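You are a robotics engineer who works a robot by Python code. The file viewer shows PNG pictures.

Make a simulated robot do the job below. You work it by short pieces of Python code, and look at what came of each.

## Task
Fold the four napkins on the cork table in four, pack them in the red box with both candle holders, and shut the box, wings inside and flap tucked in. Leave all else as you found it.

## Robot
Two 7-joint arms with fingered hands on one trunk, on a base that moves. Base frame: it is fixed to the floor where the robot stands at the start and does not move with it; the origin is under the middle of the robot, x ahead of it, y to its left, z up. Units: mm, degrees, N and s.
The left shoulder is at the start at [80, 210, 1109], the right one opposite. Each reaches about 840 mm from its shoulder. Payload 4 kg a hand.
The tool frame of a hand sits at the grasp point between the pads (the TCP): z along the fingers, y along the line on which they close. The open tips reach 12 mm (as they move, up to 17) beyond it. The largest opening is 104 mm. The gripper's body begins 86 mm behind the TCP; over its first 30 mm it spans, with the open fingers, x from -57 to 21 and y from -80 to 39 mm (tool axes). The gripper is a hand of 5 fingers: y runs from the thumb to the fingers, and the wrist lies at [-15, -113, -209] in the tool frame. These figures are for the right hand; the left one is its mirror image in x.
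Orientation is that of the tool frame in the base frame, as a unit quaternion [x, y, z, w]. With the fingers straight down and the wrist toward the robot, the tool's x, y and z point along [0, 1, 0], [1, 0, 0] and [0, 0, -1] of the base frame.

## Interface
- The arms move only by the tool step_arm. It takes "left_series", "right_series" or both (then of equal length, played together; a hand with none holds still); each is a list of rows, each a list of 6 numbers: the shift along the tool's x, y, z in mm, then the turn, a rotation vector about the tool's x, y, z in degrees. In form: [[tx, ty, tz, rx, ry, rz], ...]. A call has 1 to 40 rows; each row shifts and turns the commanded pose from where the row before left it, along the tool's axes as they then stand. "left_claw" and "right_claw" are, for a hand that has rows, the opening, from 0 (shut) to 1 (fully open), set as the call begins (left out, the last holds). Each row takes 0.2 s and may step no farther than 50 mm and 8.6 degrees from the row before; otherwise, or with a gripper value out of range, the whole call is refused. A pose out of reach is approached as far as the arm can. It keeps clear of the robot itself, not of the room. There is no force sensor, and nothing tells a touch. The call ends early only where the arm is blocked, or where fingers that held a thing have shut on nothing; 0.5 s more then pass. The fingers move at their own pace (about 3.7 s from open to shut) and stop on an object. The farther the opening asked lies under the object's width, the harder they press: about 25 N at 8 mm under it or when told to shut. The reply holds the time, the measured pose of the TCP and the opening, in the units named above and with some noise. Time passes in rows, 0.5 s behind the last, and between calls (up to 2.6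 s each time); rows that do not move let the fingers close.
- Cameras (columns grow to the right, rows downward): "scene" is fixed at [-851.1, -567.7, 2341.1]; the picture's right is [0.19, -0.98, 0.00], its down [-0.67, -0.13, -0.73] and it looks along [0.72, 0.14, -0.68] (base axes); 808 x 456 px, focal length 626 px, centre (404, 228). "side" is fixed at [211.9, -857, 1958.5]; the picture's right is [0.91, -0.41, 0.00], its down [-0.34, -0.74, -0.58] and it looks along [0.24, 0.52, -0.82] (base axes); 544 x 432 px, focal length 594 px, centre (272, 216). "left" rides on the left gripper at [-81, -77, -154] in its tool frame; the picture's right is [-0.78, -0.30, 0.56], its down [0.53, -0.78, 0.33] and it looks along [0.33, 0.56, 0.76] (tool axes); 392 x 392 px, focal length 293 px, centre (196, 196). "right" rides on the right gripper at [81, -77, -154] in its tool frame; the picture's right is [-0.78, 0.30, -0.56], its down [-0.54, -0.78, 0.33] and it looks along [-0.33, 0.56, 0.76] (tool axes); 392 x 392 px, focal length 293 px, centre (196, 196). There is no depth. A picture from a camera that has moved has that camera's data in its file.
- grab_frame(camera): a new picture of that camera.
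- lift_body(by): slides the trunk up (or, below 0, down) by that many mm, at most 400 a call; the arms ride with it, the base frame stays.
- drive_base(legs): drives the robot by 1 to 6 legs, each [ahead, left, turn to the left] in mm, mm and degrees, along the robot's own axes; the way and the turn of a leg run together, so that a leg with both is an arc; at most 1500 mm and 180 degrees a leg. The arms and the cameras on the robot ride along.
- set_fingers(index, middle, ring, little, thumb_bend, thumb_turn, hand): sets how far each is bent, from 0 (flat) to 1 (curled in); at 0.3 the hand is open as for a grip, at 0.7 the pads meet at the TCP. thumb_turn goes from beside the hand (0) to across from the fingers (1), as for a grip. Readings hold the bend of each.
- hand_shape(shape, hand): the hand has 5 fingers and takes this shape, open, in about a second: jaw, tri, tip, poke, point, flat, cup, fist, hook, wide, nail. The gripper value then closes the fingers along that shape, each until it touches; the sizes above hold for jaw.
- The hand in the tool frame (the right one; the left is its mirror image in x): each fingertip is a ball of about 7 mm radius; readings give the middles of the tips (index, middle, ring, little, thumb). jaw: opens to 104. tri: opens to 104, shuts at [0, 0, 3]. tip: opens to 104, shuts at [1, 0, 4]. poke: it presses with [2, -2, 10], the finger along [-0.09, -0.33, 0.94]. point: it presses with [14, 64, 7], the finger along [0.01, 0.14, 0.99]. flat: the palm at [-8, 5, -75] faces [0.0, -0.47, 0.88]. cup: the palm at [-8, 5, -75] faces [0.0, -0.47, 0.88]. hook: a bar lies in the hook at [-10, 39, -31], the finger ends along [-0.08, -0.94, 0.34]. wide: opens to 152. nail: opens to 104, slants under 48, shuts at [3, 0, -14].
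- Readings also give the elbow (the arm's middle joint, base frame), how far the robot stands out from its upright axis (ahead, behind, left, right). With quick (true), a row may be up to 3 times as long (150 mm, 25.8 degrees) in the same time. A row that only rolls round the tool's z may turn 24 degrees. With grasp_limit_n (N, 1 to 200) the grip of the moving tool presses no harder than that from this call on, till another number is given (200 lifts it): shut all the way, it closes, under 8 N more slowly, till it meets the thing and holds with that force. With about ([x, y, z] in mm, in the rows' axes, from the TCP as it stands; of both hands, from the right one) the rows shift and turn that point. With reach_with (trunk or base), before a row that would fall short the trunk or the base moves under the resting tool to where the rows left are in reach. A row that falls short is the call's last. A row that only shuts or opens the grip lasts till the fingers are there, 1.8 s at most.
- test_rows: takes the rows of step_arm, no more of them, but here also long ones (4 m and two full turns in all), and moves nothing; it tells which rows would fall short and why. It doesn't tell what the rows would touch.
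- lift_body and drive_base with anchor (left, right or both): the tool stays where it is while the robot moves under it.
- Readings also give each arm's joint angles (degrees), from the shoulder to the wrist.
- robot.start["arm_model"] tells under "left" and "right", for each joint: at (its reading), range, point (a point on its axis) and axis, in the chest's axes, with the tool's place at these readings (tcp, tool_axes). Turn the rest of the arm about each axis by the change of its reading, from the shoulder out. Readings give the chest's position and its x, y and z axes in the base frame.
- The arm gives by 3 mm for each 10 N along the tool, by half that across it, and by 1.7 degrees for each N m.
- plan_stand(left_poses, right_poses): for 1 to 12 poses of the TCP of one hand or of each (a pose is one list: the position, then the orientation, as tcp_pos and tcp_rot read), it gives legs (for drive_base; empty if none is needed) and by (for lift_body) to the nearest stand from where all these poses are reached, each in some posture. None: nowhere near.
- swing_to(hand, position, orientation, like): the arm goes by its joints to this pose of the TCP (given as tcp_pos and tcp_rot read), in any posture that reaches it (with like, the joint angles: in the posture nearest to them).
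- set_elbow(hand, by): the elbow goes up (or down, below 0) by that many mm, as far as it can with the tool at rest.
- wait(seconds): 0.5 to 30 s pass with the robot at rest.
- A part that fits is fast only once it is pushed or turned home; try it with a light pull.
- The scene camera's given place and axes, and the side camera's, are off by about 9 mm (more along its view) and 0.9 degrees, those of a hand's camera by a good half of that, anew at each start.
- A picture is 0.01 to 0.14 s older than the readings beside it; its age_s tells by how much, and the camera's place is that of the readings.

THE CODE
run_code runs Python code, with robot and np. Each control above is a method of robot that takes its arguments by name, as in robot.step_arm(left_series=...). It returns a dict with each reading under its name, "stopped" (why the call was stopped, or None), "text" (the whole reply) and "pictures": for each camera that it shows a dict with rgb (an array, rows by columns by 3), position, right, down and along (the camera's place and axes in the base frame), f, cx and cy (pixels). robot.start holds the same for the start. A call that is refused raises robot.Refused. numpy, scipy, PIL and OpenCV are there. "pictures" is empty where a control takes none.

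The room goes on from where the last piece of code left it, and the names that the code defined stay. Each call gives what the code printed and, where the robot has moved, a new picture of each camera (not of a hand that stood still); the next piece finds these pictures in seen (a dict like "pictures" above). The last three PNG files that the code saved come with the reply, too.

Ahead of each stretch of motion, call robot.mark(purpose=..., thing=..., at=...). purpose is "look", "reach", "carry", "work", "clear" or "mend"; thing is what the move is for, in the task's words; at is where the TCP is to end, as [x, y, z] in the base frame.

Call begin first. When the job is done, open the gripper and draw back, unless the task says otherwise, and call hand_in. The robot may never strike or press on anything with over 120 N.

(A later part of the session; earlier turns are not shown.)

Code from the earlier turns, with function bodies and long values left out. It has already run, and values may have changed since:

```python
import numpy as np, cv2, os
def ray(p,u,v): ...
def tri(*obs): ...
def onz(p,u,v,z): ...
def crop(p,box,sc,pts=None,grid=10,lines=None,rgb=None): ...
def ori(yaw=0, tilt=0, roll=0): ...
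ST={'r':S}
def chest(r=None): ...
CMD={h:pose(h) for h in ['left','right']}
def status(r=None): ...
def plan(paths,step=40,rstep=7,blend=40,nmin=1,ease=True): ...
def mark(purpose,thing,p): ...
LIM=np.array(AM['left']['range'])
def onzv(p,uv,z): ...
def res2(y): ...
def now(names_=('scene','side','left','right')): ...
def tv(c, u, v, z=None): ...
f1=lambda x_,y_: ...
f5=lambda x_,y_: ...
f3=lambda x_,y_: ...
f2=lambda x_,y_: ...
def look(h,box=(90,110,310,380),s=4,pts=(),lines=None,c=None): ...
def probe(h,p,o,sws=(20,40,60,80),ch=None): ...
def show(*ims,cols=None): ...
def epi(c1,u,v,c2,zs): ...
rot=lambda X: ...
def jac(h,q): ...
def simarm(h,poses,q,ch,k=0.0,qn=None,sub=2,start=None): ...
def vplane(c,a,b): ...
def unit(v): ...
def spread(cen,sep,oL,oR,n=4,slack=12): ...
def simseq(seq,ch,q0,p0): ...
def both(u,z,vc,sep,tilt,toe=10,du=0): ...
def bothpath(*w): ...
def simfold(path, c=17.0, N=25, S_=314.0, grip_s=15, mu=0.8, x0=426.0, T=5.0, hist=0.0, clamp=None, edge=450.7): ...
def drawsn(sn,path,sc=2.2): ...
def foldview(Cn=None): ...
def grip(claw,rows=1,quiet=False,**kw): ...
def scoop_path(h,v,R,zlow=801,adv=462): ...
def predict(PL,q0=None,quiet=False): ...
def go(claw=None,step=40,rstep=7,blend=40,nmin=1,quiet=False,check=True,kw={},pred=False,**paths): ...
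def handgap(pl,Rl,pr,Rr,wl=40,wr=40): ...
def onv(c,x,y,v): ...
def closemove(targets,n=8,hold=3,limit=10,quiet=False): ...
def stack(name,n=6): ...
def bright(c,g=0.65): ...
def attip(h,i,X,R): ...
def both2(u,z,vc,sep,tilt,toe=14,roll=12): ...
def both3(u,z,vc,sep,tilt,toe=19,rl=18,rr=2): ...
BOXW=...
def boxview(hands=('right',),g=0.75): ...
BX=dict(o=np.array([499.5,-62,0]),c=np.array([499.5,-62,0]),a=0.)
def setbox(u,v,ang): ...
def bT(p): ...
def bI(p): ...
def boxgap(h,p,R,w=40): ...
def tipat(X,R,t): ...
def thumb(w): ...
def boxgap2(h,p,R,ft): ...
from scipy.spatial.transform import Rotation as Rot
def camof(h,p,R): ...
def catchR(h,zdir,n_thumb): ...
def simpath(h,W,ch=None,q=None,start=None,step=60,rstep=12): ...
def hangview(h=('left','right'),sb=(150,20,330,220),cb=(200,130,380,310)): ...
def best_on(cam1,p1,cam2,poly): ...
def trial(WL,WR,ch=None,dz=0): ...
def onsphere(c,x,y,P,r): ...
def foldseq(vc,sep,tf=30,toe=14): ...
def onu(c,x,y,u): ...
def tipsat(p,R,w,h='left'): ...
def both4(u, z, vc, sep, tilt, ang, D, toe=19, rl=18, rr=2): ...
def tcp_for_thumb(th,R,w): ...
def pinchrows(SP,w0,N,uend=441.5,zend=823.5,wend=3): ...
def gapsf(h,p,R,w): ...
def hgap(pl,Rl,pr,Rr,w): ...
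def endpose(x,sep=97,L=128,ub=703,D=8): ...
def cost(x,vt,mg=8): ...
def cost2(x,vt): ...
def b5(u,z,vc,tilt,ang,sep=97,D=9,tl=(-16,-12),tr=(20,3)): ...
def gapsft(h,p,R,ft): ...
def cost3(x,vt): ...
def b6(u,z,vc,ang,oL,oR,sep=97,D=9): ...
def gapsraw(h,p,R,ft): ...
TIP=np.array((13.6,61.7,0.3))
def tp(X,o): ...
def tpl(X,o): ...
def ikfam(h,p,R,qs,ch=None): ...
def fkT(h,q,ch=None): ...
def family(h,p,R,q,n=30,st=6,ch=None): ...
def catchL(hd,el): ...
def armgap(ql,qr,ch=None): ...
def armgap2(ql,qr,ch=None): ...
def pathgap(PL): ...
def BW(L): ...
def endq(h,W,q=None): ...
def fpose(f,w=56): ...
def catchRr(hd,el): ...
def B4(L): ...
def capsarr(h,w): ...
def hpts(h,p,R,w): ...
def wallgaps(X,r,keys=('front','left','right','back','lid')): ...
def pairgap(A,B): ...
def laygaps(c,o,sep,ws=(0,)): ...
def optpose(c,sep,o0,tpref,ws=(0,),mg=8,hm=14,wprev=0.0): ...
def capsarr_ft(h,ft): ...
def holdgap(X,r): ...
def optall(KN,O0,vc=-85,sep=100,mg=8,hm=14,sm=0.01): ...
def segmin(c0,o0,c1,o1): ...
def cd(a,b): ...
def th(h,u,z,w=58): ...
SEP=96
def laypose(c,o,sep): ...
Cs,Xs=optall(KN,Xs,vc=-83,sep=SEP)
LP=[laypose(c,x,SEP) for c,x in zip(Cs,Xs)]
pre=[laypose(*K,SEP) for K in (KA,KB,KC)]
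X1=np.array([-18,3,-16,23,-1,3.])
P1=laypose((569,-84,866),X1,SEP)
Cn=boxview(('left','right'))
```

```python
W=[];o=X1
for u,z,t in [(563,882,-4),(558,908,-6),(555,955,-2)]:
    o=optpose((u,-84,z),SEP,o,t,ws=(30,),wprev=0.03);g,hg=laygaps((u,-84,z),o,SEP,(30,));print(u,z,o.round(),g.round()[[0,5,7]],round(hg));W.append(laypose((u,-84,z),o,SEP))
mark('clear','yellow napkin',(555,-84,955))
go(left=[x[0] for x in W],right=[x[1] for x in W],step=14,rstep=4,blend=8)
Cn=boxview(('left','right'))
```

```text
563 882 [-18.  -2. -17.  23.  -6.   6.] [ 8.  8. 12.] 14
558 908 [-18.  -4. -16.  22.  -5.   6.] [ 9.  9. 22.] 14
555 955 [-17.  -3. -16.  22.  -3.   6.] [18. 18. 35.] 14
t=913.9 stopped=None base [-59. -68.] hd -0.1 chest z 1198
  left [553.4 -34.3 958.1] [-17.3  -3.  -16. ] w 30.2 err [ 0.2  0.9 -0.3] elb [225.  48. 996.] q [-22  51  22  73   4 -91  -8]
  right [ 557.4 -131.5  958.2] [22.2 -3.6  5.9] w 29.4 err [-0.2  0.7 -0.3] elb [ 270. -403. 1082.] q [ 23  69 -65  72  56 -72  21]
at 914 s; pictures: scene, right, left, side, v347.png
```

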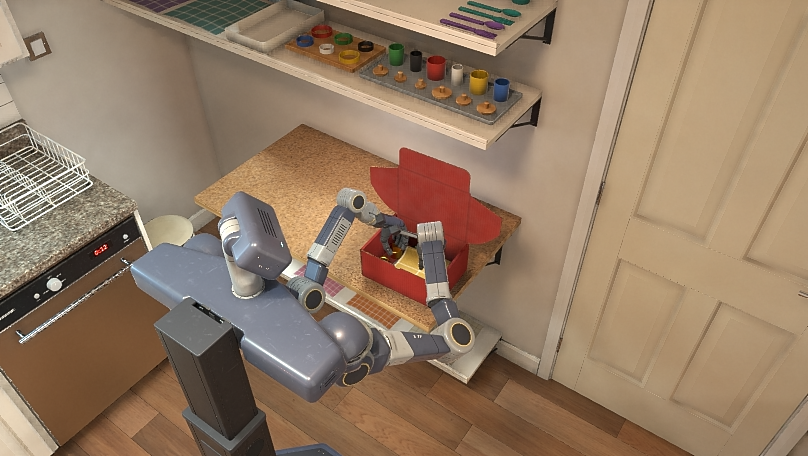

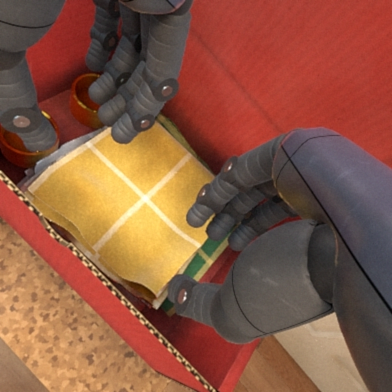

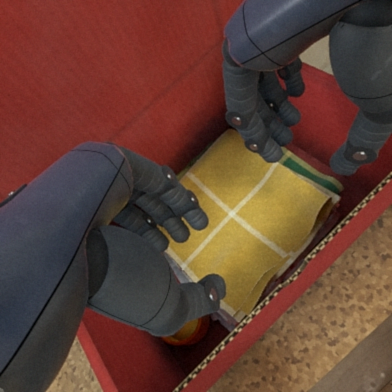

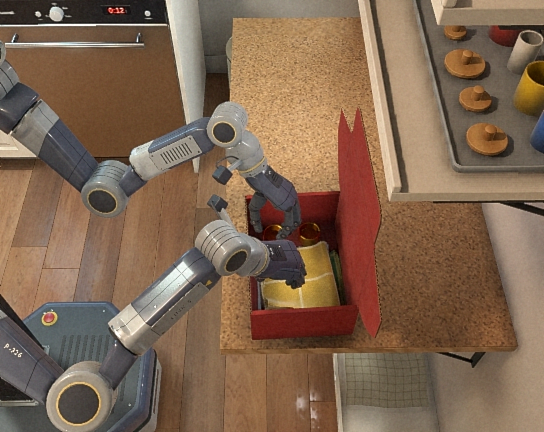

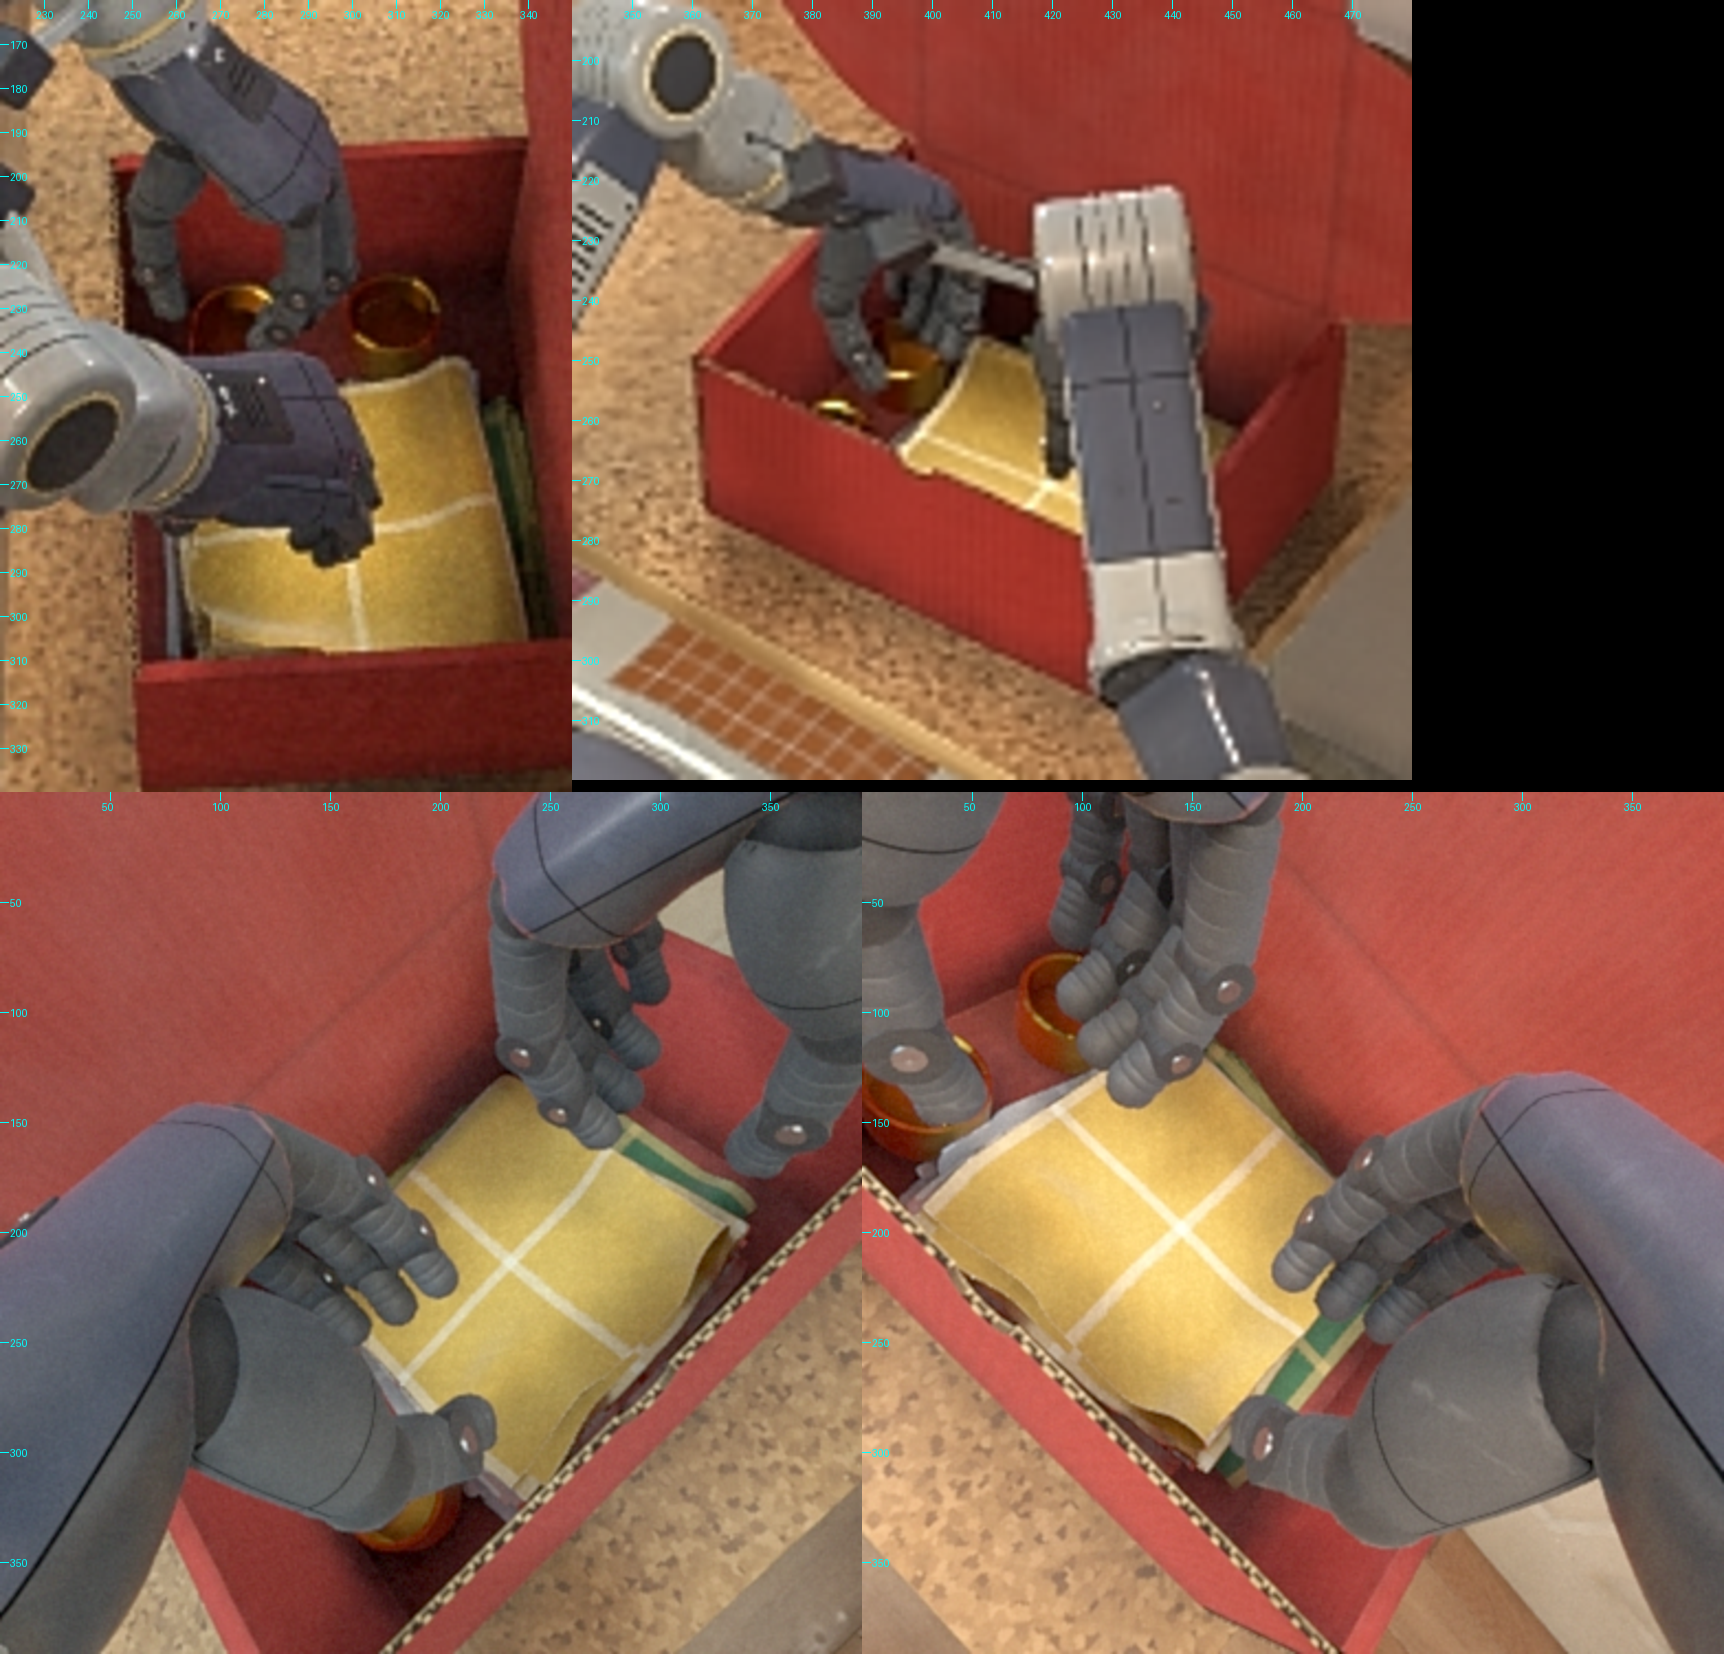

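```python
import inspect
status()
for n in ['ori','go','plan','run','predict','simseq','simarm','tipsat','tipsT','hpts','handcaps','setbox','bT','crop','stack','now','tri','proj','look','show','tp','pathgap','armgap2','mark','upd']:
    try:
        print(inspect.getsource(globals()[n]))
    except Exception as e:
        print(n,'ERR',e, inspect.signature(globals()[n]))
```

```text
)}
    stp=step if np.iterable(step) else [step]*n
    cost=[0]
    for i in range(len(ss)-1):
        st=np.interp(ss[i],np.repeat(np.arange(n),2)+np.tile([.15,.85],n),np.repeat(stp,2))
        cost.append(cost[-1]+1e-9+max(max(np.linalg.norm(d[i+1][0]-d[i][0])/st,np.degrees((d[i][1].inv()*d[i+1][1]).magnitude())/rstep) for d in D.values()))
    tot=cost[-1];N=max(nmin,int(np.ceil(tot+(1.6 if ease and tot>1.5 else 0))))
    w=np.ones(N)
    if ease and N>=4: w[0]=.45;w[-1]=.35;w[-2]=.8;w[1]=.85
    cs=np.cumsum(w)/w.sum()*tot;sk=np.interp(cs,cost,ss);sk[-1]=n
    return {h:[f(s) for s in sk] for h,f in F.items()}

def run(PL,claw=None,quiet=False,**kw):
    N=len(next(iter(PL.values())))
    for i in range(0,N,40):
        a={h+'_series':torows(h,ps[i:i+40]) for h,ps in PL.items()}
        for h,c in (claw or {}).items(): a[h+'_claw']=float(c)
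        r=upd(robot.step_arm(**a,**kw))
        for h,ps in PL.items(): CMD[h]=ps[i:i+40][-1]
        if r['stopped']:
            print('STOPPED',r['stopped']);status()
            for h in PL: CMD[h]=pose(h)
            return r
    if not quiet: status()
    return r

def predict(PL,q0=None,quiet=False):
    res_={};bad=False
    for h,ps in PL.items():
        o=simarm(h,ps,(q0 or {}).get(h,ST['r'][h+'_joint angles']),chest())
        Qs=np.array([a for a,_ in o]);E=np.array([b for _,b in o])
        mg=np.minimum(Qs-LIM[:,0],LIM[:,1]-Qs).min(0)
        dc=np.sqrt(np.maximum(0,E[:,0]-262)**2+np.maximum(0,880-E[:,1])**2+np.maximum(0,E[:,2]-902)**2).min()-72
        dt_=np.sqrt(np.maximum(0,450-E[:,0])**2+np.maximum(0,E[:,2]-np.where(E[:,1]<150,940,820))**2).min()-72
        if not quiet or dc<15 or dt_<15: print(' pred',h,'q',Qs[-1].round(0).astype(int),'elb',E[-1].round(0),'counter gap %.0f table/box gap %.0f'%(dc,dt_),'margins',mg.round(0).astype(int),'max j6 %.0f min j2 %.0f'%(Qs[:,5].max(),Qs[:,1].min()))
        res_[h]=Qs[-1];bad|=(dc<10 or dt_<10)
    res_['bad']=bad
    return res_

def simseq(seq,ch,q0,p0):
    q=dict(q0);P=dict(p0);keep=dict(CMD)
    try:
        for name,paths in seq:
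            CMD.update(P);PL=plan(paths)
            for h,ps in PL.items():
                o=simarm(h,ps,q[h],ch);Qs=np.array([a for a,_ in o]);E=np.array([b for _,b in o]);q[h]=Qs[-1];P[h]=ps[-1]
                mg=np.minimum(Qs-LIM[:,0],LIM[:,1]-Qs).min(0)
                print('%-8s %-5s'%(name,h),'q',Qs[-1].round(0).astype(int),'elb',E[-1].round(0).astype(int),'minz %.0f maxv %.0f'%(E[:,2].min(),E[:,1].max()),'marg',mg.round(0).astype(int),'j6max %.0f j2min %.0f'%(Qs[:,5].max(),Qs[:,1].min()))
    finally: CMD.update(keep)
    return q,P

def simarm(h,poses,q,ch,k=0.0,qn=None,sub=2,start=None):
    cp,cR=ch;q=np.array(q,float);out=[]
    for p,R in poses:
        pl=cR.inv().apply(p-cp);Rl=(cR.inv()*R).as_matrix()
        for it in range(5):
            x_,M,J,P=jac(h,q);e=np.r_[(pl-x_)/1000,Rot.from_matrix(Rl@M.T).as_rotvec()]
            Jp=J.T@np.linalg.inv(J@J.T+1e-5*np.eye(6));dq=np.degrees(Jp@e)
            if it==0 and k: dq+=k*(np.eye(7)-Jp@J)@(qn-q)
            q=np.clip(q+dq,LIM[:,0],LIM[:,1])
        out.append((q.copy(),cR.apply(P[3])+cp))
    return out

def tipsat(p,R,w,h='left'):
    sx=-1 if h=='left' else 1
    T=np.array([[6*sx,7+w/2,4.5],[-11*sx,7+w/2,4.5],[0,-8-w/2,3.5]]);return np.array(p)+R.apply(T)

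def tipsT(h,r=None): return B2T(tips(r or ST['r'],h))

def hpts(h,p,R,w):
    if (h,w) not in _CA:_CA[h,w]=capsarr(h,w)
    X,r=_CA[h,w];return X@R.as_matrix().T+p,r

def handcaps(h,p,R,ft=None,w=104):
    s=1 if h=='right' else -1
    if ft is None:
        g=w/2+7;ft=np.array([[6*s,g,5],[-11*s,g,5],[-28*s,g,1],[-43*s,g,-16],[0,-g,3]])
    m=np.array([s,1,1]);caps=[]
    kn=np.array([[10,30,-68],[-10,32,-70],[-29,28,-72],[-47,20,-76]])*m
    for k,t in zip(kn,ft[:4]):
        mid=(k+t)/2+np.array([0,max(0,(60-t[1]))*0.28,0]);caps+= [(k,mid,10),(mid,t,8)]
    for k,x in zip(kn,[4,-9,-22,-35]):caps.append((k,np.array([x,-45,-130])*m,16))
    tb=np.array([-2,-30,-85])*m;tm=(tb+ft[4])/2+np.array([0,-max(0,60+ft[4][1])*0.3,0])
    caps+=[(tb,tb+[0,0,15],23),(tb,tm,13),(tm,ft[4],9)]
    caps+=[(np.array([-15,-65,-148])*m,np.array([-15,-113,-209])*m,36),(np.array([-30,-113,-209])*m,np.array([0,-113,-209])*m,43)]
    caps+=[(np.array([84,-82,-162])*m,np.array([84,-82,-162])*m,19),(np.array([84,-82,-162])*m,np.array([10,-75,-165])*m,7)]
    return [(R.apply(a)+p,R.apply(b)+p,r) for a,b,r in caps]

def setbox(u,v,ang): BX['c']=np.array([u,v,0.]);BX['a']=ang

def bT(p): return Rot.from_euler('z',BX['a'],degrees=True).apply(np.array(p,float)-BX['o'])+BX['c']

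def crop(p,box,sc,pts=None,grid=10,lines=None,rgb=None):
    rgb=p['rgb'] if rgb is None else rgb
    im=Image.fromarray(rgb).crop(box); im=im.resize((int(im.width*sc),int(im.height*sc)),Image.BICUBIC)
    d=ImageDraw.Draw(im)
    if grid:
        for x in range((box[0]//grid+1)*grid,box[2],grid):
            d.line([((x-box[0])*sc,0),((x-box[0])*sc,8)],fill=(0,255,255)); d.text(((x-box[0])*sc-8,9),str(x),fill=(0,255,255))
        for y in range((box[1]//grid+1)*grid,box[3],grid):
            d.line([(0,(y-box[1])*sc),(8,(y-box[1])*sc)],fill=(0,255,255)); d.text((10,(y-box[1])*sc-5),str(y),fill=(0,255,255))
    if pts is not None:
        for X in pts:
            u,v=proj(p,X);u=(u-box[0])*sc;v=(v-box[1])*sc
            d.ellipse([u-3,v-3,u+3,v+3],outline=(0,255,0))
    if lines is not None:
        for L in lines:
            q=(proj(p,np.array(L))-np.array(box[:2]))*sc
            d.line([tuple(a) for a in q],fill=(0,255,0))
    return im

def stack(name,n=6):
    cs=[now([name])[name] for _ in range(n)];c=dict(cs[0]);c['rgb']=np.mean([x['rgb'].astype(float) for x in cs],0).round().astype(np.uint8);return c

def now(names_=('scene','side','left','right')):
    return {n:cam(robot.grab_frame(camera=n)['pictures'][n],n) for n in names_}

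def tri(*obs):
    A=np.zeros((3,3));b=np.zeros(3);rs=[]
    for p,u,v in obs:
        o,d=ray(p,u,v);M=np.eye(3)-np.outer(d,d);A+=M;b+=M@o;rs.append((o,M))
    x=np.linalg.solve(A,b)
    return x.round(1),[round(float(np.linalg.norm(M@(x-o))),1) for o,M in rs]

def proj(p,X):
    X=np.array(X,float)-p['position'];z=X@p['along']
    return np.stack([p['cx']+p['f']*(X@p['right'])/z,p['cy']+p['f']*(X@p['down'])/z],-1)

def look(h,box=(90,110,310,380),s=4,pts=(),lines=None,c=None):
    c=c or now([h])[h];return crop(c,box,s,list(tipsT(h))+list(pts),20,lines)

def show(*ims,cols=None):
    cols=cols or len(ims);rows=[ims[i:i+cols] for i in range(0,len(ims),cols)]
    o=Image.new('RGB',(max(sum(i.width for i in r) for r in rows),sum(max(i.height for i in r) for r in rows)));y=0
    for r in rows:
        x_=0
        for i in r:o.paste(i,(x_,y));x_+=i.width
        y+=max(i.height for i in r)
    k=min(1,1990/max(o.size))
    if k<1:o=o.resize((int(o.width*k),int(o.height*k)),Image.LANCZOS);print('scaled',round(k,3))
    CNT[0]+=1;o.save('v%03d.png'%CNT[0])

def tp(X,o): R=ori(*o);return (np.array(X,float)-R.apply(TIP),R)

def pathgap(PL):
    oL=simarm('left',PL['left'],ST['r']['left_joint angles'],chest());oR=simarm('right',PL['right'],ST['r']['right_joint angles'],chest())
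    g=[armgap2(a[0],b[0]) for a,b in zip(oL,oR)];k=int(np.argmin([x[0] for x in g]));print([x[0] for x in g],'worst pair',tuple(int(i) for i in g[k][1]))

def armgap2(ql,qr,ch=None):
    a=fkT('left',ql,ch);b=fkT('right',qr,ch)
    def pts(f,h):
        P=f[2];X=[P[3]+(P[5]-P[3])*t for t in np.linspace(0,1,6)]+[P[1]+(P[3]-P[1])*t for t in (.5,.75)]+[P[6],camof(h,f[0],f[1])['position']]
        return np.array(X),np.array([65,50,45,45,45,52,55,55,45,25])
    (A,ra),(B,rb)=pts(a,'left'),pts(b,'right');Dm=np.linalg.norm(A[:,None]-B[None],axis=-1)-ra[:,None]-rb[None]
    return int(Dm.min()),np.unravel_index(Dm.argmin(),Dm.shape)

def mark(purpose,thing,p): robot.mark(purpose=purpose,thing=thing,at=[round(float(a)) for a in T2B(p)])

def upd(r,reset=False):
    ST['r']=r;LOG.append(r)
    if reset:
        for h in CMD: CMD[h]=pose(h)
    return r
at 914 s; pictures: none, as the robot has not moved
```

```python
status()
S=stack('side');C=stack('scene')
show(crop(S,(0,0,544,432),2.2,grid=40),crop(C,(300,40,620,320),2.4,grid=40))
c=now(['left','right'])
show(crop(c['left'],(0,0,392,392),2,grid=40),crop(c['right'],(0,0,392,392),2,grid=40))
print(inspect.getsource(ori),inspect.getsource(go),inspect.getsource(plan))
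print(BX,BOXW,TIP,LIM)
print(S['position'],C['position'])
```

```text
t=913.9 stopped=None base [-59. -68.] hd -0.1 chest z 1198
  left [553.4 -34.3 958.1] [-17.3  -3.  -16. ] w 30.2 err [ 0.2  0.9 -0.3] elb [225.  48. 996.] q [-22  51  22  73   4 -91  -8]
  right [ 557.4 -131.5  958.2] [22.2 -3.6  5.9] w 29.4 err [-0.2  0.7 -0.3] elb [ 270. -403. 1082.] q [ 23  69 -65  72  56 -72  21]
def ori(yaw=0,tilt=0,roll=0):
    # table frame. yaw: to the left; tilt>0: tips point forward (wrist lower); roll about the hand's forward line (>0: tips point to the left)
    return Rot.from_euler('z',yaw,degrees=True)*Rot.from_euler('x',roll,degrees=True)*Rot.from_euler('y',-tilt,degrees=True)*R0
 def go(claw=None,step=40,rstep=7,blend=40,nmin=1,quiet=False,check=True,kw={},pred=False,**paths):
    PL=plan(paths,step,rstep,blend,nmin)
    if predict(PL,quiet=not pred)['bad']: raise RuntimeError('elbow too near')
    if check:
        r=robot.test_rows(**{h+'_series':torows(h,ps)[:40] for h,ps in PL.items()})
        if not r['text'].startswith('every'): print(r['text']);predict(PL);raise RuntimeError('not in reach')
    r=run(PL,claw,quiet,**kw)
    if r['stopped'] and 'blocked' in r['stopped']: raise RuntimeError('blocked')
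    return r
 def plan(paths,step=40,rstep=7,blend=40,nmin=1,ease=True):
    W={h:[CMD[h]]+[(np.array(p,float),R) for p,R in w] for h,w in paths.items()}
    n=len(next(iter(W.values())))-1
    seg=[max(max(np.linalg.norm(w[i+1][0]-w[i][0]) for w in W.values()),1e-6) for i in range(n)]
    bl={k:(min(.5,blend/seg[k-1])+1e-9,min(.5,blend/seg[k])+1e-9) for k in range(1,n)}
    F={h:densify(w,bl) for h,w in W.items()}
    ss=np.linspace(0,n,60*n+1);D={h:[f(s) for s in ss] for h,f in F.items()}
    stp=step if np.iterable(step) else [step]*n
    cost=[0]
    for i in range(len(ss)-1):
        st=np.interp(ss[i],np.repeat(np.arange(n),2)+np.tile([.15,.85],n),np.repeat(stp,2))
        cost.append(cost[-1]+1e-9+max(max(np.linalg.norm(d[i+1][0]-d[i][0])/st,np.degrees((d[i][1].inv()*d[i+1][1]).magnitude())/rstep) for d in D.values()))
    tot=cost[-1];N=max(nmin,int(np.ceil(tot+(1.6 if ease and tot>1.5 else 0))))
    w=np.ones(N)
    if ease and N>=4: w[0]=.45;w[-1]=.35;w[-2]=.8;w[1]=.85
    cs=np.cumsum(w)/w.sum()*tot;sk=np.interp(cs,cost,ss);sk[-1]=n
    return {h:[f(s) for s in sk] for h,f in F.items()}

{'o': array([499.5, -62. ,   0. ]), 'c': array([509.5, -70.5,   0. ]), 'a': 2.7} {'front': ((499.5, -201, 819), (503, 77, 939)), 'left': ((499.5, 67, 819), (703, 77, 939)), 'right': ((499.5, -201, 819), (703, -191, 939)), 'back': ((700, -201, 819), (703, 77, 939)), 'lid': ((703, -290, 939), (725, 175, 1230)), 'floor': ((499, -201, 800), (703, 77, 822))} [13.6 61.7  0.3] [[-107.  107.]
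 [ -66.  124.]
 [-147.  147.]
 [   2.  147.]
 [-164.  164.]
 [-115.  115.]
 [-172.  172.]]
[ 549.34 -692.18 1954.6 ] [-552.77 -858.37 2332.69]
at 914 s; pictures: v348.png, v349.png
```

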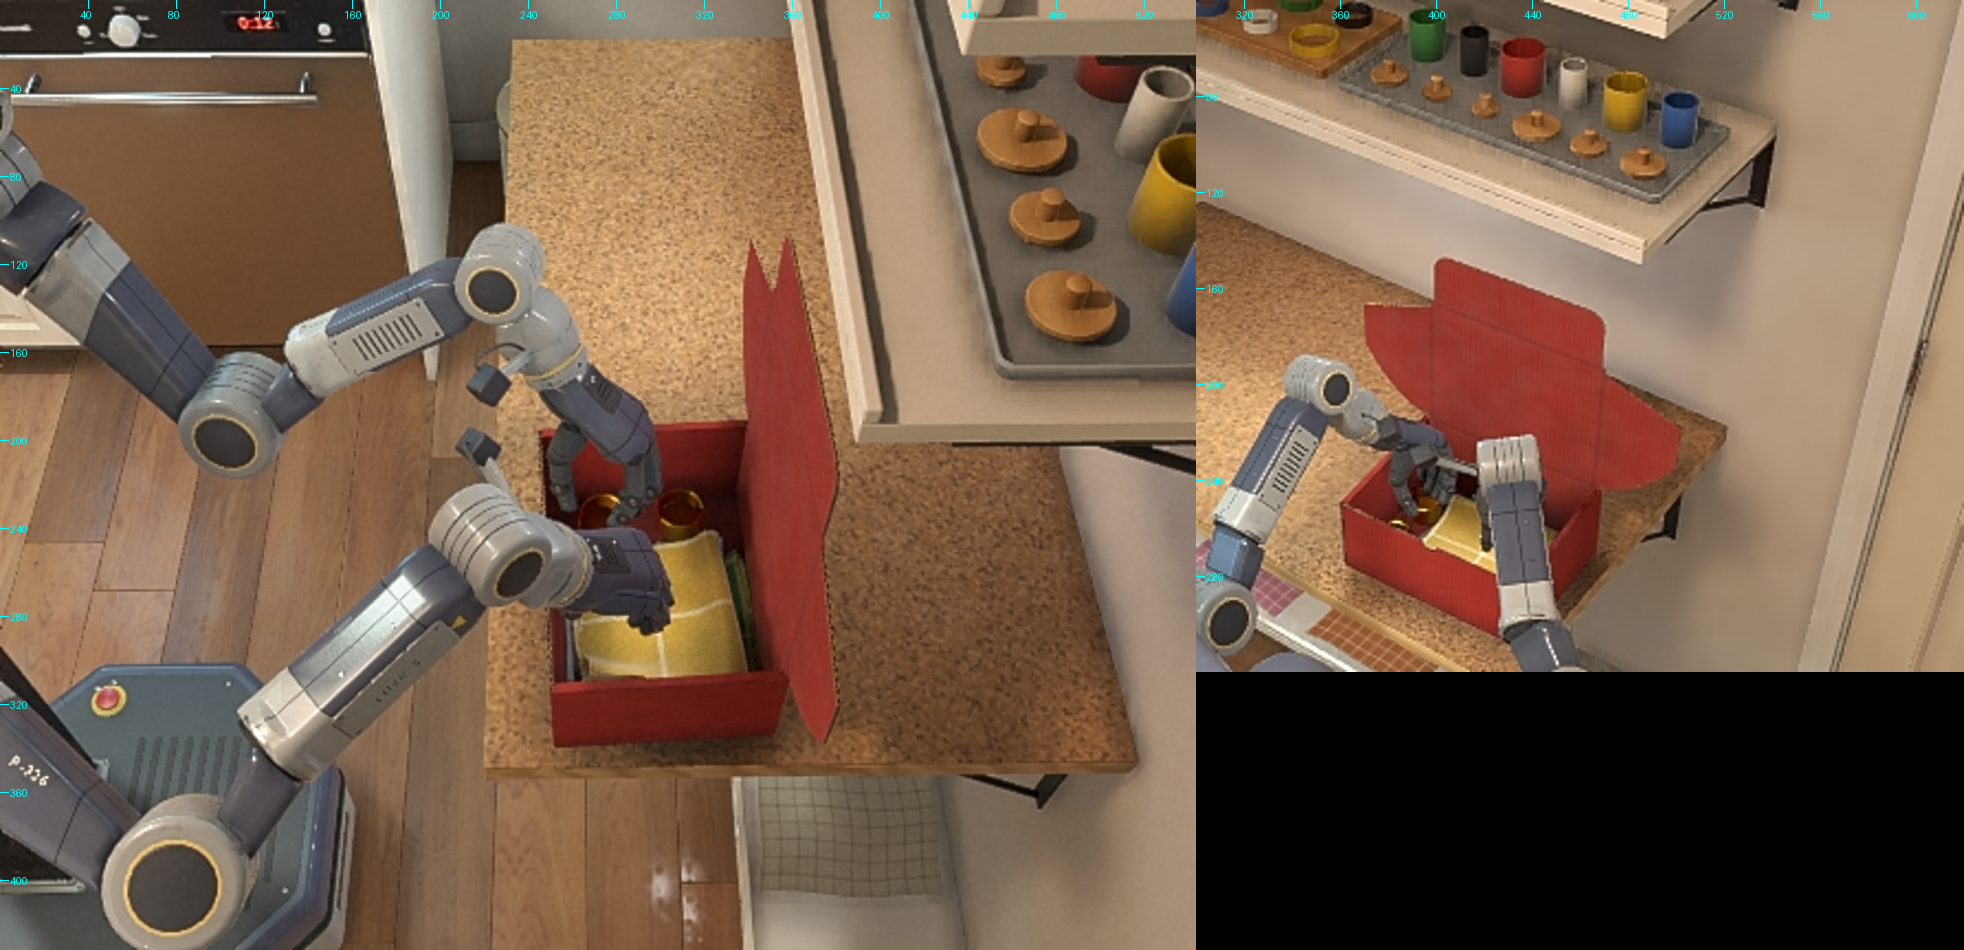

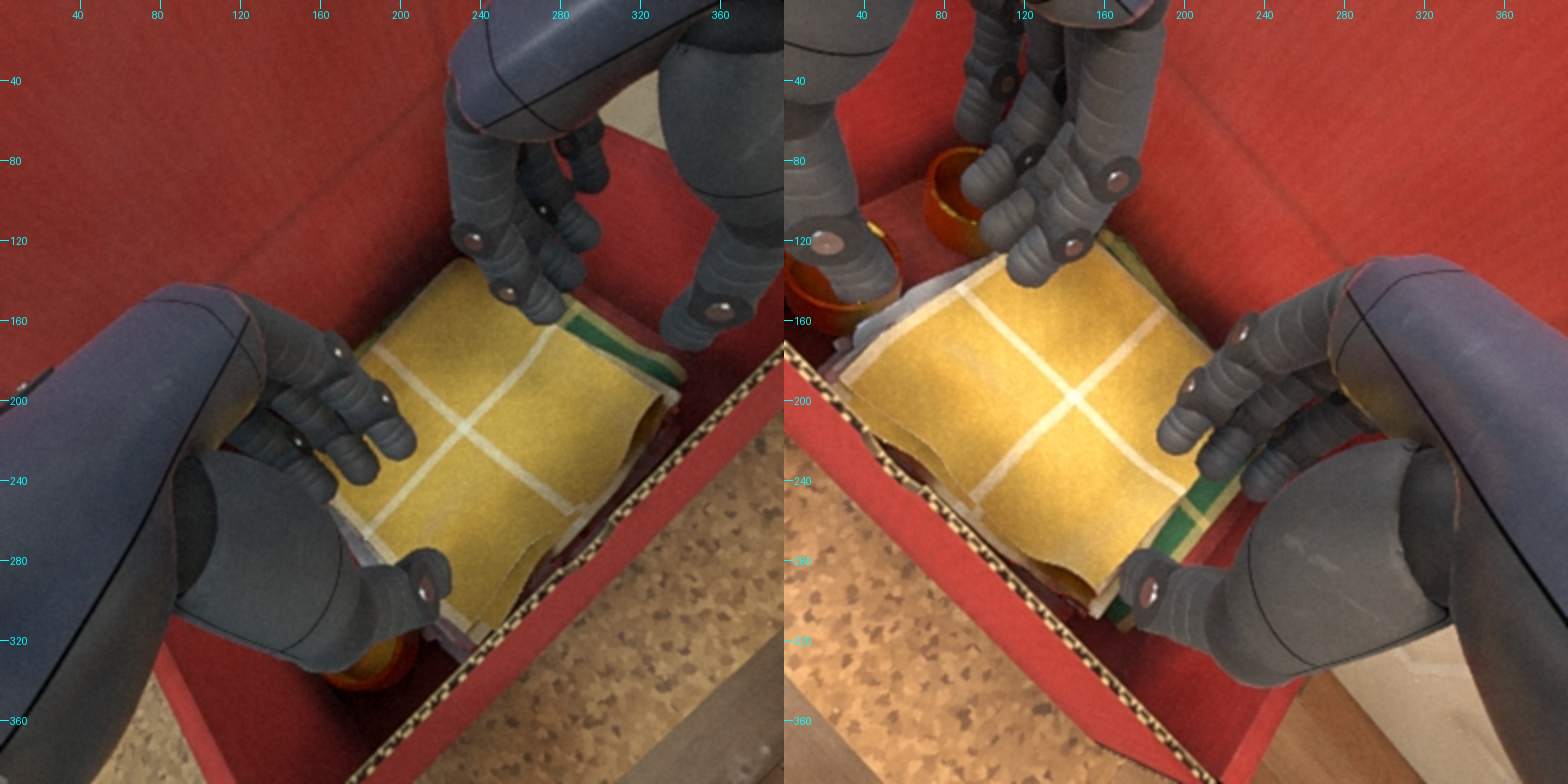

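```python
S=stack('side',10);C=stack('scene',10)
show(crop(C,(355,135,515,315),9,grid=10))
show(crop(S,(230,95,400,355),6,grid=10))
```

```text
at 914 s; pictures: v350.png, v351.png
```

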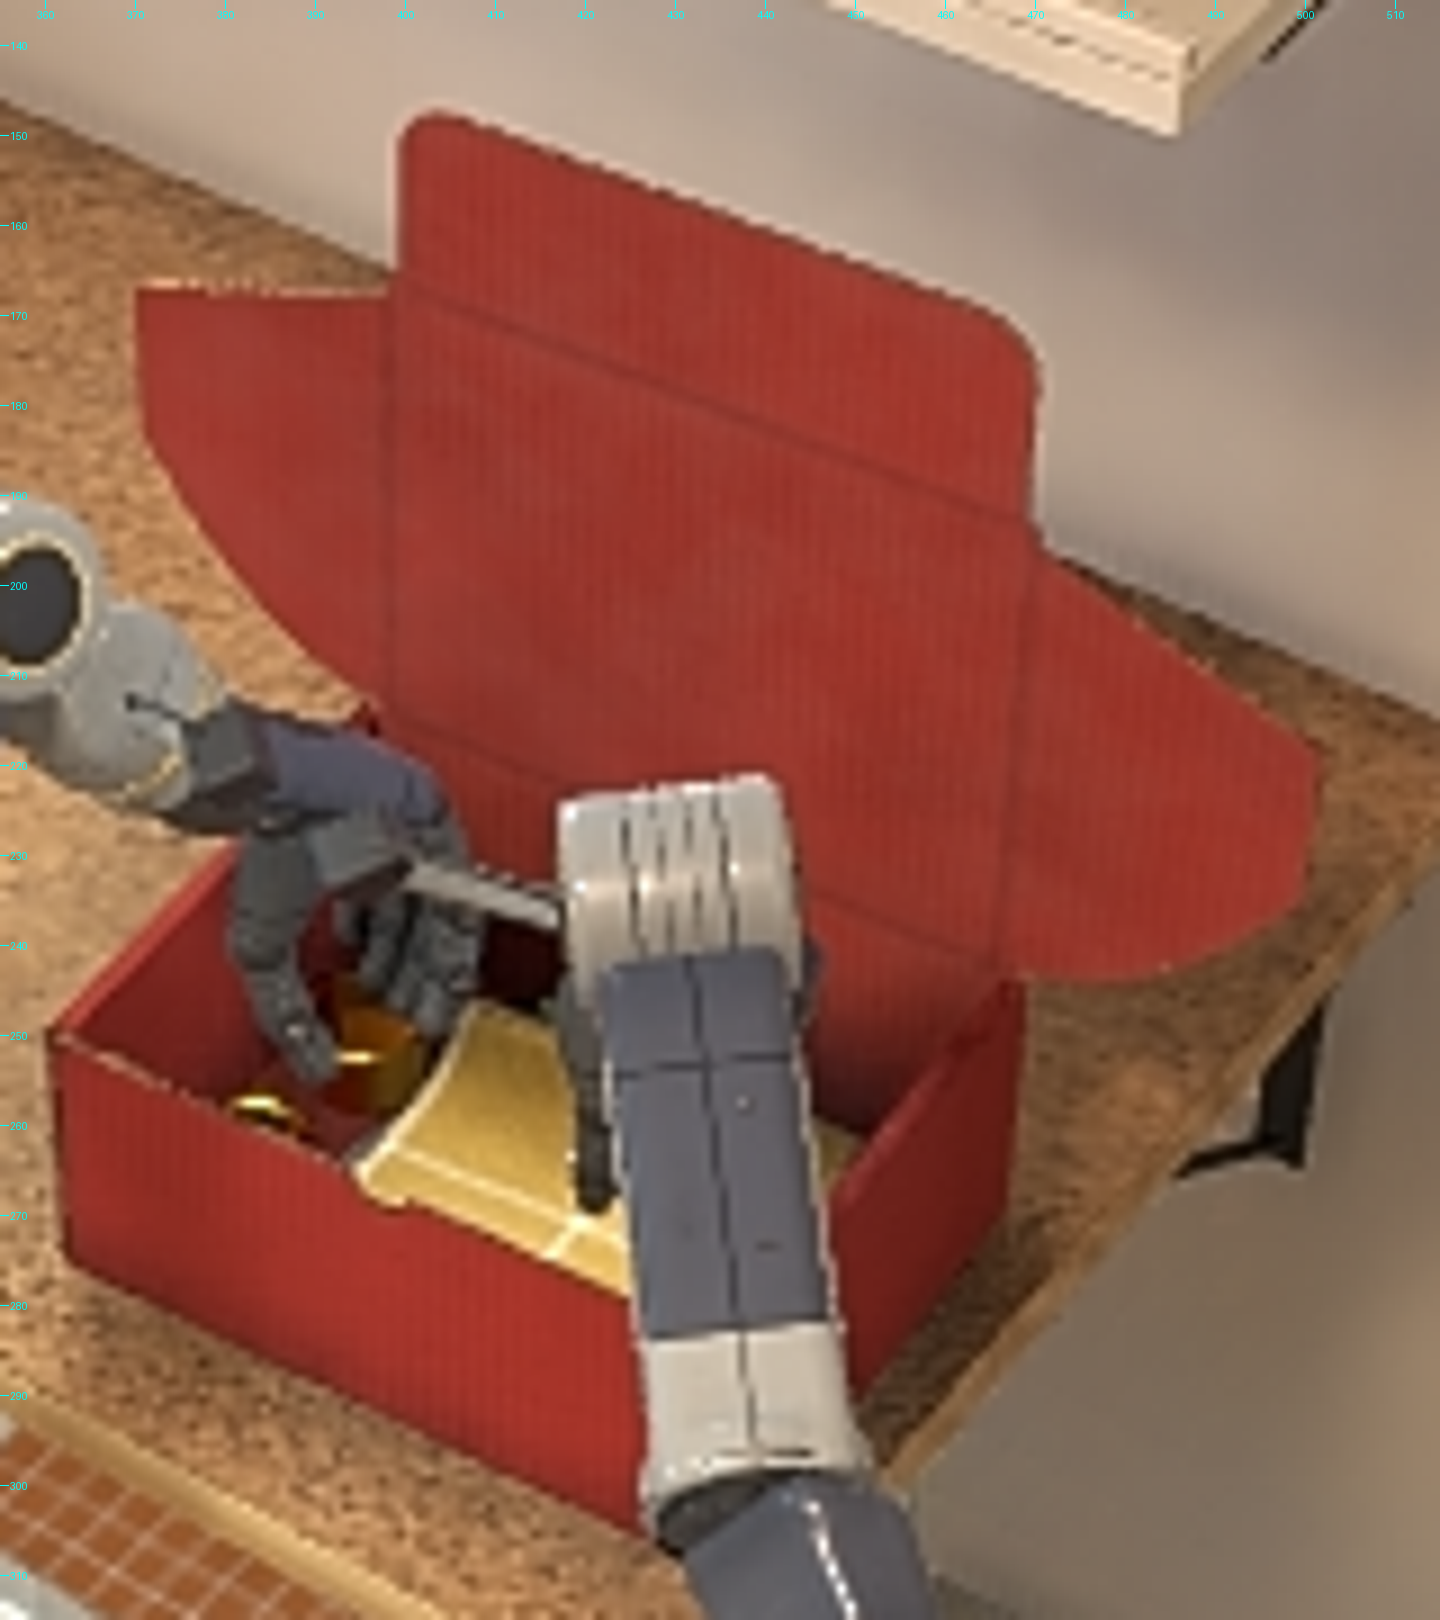

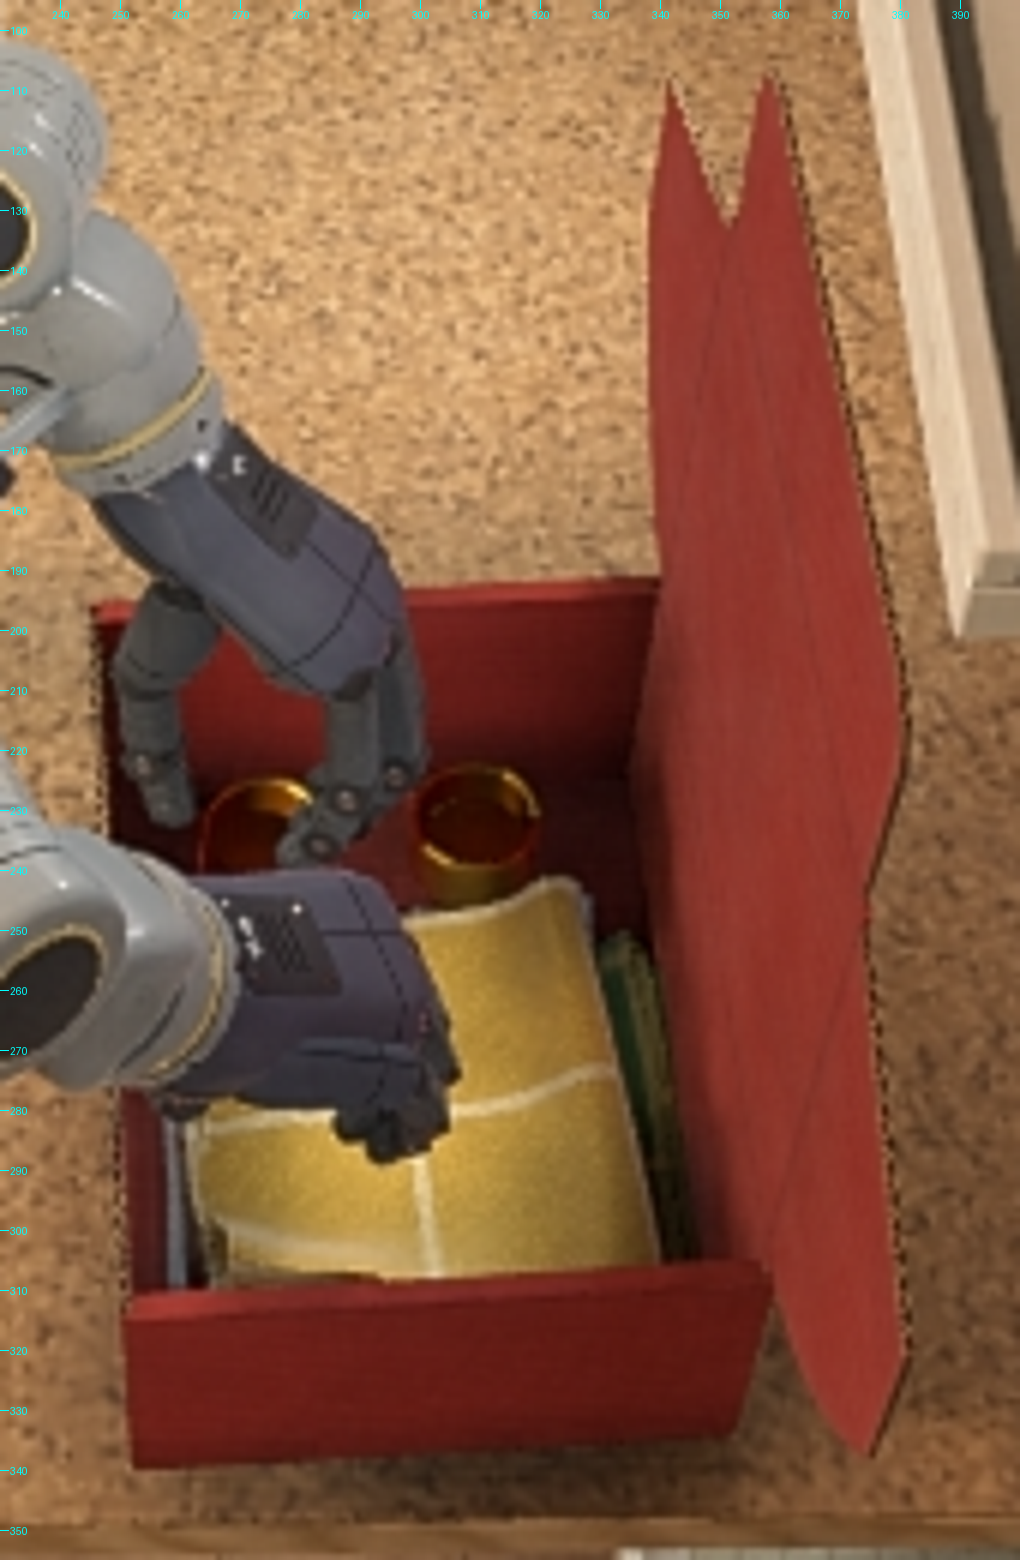

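```python
sc=lambda x,y:(C,355+x/9,135+y/9)
sd=lambda x,y:(S,230+x/6,95+y/6)
for n,a,b in [('Lwing tip',(135,290),(668,78)),('Lwing root',(392,297),(730,228)),('Rwing tip',(1322,757),(908,1345)),('Rwing tip low',(1300,900),(870,1455)),('Rwing root',(1040,545),(868,905)),('FL top',(48,1035),(92,605)),('BR top',(1025,985),(772,1282)),('BR bot',(1005,1205),(735,1432))]:
    X,e=tri(sc(*a),sd(*b));print(n,X,e,'box',bI(X).round(1))
def onbu(c,x,y,ub):
    o,d=ray(c,x,y);o2=bI(o);d2=bI(o+d)-o2;t=(ub-o2[0])/d2[0];return o2+t*d2
for n,a in [('Lwing tip',(135,290)),('Lwing low',(143,432)),('Lw2',(200,532)),('Lw3',(280,628)),('Lw4',(365,700)),('Lroot',(392,297)),('crease L',(398,283)),('crease R',(1032,522)),('Rroot',(1040,545)),('Rtip',(1322,757)),('Rlow',(1300,900)),('Rw2',(1220,950)),('Rw3',(1120,980)),('Rw4',(1030,978)),('hinge L',(390,712)),('hinge R',(1000,965)),('flap top L',(470,118)),('flap top R',(980,310)),('flap side L',(398,160)),('flap side R',(1040,385)),('wcreaseL',(388,500)),('wcreaseR',(1018,720))]:
    print(n,onbu(*sc(*a),705).round(0))
for n,b in [('FL top',(92,605)),('FR top',(122,1320)),('BR top',(772,1282)),('BL top',(660,578)),('R inner f',(135,1297)),('R inner b',(745,1262)),('L inner f',(105,622)),('L inner b',(655,594))]:
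    X=onz(*sd(*b),939);print(n,np.round(X,1),bI(X).round(1))
```

```text
Lwing tip [ 701.5  173.9 1091.7] [0.3, 0.3] box [ 702.8  173.1 1091.7]
Lwing root [ 707.9   64.6 1133.9] [0.9, 0.9] box [ 704.    63.6 1133.9]
Rwing tip [ 727.8 -294.5 1090.9] [2.2, 2.2] box [ 707.  -296.  1090.9]
Rwing tip low [ 726.9 -295.5 1025.7] [0.5, 0.5] box [ 706.1 -297.  1025.7]
Rwing root [ 722.9 -186.1 1134. ] [3.2, 3.2] box [ 707.2 -187.5 1134. ]
FL top [502.5  68.1 937.2] [0.7, 0.7] box [499.   76.8 937.2]
BR top [ 719.5 -199.4  937.5] [0.4, 0.4] box [ 703.2 -200.6  937.5]
BR bot [ 720.8 -199.2  822.8] [0.1, 0.1] box [ 704.5 -200.5  822.8]
Lwing tip [ 705.  175. 1090.]
Lwing low [ 705.  175. 1024.]
Lw2 [705. 151. 987.]
Lw3 [705. 116. 956.]
Lw4 [705.  78. 938.]
Lroot [ 705.   64. 1132.]
crease L [ 705.   61. 1139.]
crease R [ 705. -188. 1142.]
Rroot [ 705. -191. 1134.]
Rtip [ 705. -299. 1092.]
Rlow [ 705. -298. 1027.]
Rw2 [ 705. -272.  990.]
Rw3 [ 705. -236.  957.]
Rw4 [ 705. -202.  940.]
hinge L [705.  67. 937.]
hinge R [ 705. -190.  940.]
flap top L [ 705.   31. 1221.]
flap top R [ 705. -163. 1220.]
flap side L [ 705.   60. 1192.]
flap side R [ 705. -186. 1199.]
wcreaseL [ 705.   67. 1039.]
wcreaseR [ 705. -189. 1055.]
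FL top [502.7  67.6 939. ] [499.2  76.3 939. ]
FR top [ 515.7 -210.3  939. ] [ 499.1 -201.9  939. ]
BR top [ 719.3 -199.7  939. ] [ 703.  -200.9  939. ]
BL top [705.7  77.3 939. ] [702.4  76.4 939. ]
R inner f [ 519.7 -202.5  939. ] [ 503.5 -194.3  939. ]
R inner b [ 711.4 -192.7  939. ] [ 695.4 -193.6  939. ]
L inner f [507.4  60.1 939. ] [503.6  68.6 939. ]
L inner b [703.4  70.2 939. ] [699.8  69.4 939. ]
at 914 s; pictures: none, as the robot has not moved
```

```python
LID=dict(hu=703.,hz=938.5,L=200.,F=82.,vl=66.,vr=-190.5)
WING=np.array([(0,195),(108,153),(108,87),(84,51),(48,19),(11,1),(0,0)],float)
def lidax(th):
    t=np.radians(th);return np.array([-np.cos(t),0,np.sin(t)]),np.array([-np.sin(t),0,-np.cos(t)])
def lidpt(th,s,v,d=0):
    es,ed=lidax(th);return np.array([LID['hu'],v,LID['hz']])+s*es+d*ed
def flappt(th,ps,f,v,n=0):
    es,ed=lidax(th);p=np.radians(ps);return lidpt(th,LID['L'],v)+f*(np.cos(p)*es+np.sin(p)*ed)+n*(np.sin(p)*es-np.cos(p)*ed)
def wingpt(h,th,ph,d,s,n=0):
    es,ed=lidax(th);p=np.radians(ph);sg=1 if h=='left' else -1;ev=np.array([0,sg,0.])
    return lidpt(th,s,LID['vl'] if sg>0 else LID['vr'])+d*(np.cos(p)*ev+np.sin(p)*ed)+n*(np.sin(p)*ev-np.cos(p)*ed)
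FLAP=np.array([(0,62),(60,62),(75,55),(82,40),(82,-165),(75,-180),(60,-187),(0,-187)],float)
def outline(th,pl,pr,ps):
    Ls=[[lidpt(th,0,LID['vl']),lidpt(th,LID['L'],LID['vl']),lidpt(th,LID['L'],LID['vr']),lidpt(th,0,LID['vr']),lidpt(th,0,LID['vl'])],
        [wingpt('left',th,pl,*w) for w in WING],[wingpt('right',th,pr,*w) for w in WING],[flappt(th,ps,*f) for f in FLAP],
        [(499.5,77,939),(499.5,-201.5,939),(703,-201.5,939),(703,77,939),(499.5,77,939),(499.5,77,820),(499.5,-201.5,820),(703,-201.5,820),(703,-201.5,939)],[(499.5,-201.5,820),(499.5,-201.5,939)]]
    return [[bT(p) for p in l] for l in Ls]
def lidview(st,hands=(),n=4,draw=True):
    global S,C
    S=stack('side',n);C=stack('scene',n);O=outline(*st) if draw else None
    ims=[crop(C,(340,125,520,325),5,grid=20,lines=O),crop(S,(200,90,400,355),3.77,grid=20,lines=O)]
    show(*ims)
    if hands:
        c=now(hands);show(*[crop(c[h],(0,0,392,392),2.3,grid=40,lines=None) for h in hands])
lidview((89.5,0,0,0))
def Rb(): return Rot.from_euler('z',BX['a'],degrees=True)
def flappose(th,ps,lead,gam=0,f=66,v=-62):
    # hand pinching the flap's free edge
    R=ori(0,90-th+ps+lead,0)
    es,ed=lidax(th);p=np.radians(ps);nf=np.sin(p)*es-np.cos(p)*ed
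    R=Rot.from_rotvec(nf*np.radians(gam))*R
    R=Rb()*R
    return (bT(flappt(th,ps,f,v))-R.apply([0,0,3.5]),R)
q0={h:np.array(ST['r'][h+'_joint angles']) for h in CMD};p0=dict(CMD)
for gam in (0,20,35):
    print('gam',gam)
    a=flappose(89.5,0,25,gam)
    seq=[('up',{'right':[((555,-150,1030),ori(20,8,6)),((620,-110,1235),a[1]),(a[0]-a[1].apply([0,0,45]),a[1]),a]})]
    for ps,ld in [(30,14),(60,3),(90,-9),(120,-20)]: seq.append(('ps%d'%ps,{'right':[flappose(89.5,ps,ld,gam)]}))
    simseq(seq,chest(),q0,p0)
```

```text
gam 0
up       right q [ -3  97 -61  40  33 -63  40] elb [ 323 -278 1224] minz 1083 maxv -278 marg [ 78  25  83  38 110  36 127] j6max -63 j2min 69
ps30     right q [  8  86 -69  69  10 -61  64] elb [ 317 -341 1171] minz 1171 maxv -290 marg [ 99  29  78  43 133  52 108] j6max -61 j2min 86
ps60     right q [ 13  74 -77  80 -25 -60  86] elb [ 299 -363 1111] minz 1111 maxv -345 marg [ 94  39  70  67 139  54  86] j6max -60 j2min 74
ps90     right q [ 13  65 -86  73 -60 -64 111] elb [ 283 -358 1069] minz 1069 maxv -358 marg [ 93  51  61  67 104  51  61] j6max -60 j2min 65
ps120    right q [  2  62 -91  44 -81 -79 139] elb [ 287 -307 1055] minz 1055 maxv -307 marg [95 60 56 42 83 36 33] j6max -65 j2min 62
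gam 20
up       right q [  3  91 -53  47  37 -58  49] elb [ 323 -310 1191] minz 1082 maxv -310 marg [ 78  31  83  45 110  42 118] j6max -58 j2min 69
ps30     right q [ 14  77 -58  73  15 -46  63] elb [ 301 -365 1119] minz 1119 maxv -320 marg [ 93  35  89  50 129  59 109] j6max -46 j2min 77
ps60     right q [ 17  58 -56  82 -23 -29  74] elb [ 256 -367 1029] minz 1029 maxv -367 marg [ 90  49  88  65 141  71  98] j6max -29 j2min 58
ps90     right q [  13   43  -48   74 -114  -18  141] elb [ 210 -337  969] minz 957 maxv -299 marg [91 69 92 66 50 89 31] j6max -7 j2min 40
ps120    right q [  11   51  -65   48 -133  -55  163] elb [ 244 -339 1002] minz 976 maxv -339 marg [91 73 82 46 31 60  9] j6max -24 j2min 45
gam 35
up       right q [  6  86 -48  51  39 -53  55] elb [ 318 -326 1161] minz 1083 maxv -326 marg [ 78  38  83  49 110  43 113] j6max -53 j2min 69
ps30     right q [ 16  70 -51  72  25 -34  57] elb [ 287 -370 1084] minz 1084 maxv -334 marg [ 91  41  96  53 126  64 115] j6max -34 j2min 70
ps60     right q [ 19  55 -51  77   7  -9  52] elb [ 244 -373 1016] minz 1016 maxv -372 marg [ 88  56  95  70 142  84 116] j6max -9 j2min 55
ps90     right q [ 15  46 -43  68  -5  20  39] elb [ 216 -346  977] minz 977 maxv -346 marg [ 88  70  97  66 159  95 121] j6max 20 j2min 46
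ps120    right q [  6  48 -34  43  -6  53  19] elb [ 232 -312  983] minz 973 maxv -312 marg [ 93  76 106  41 158  62 136] j6max 53 j2min 45
at 914 s; pictures: v352.png
```

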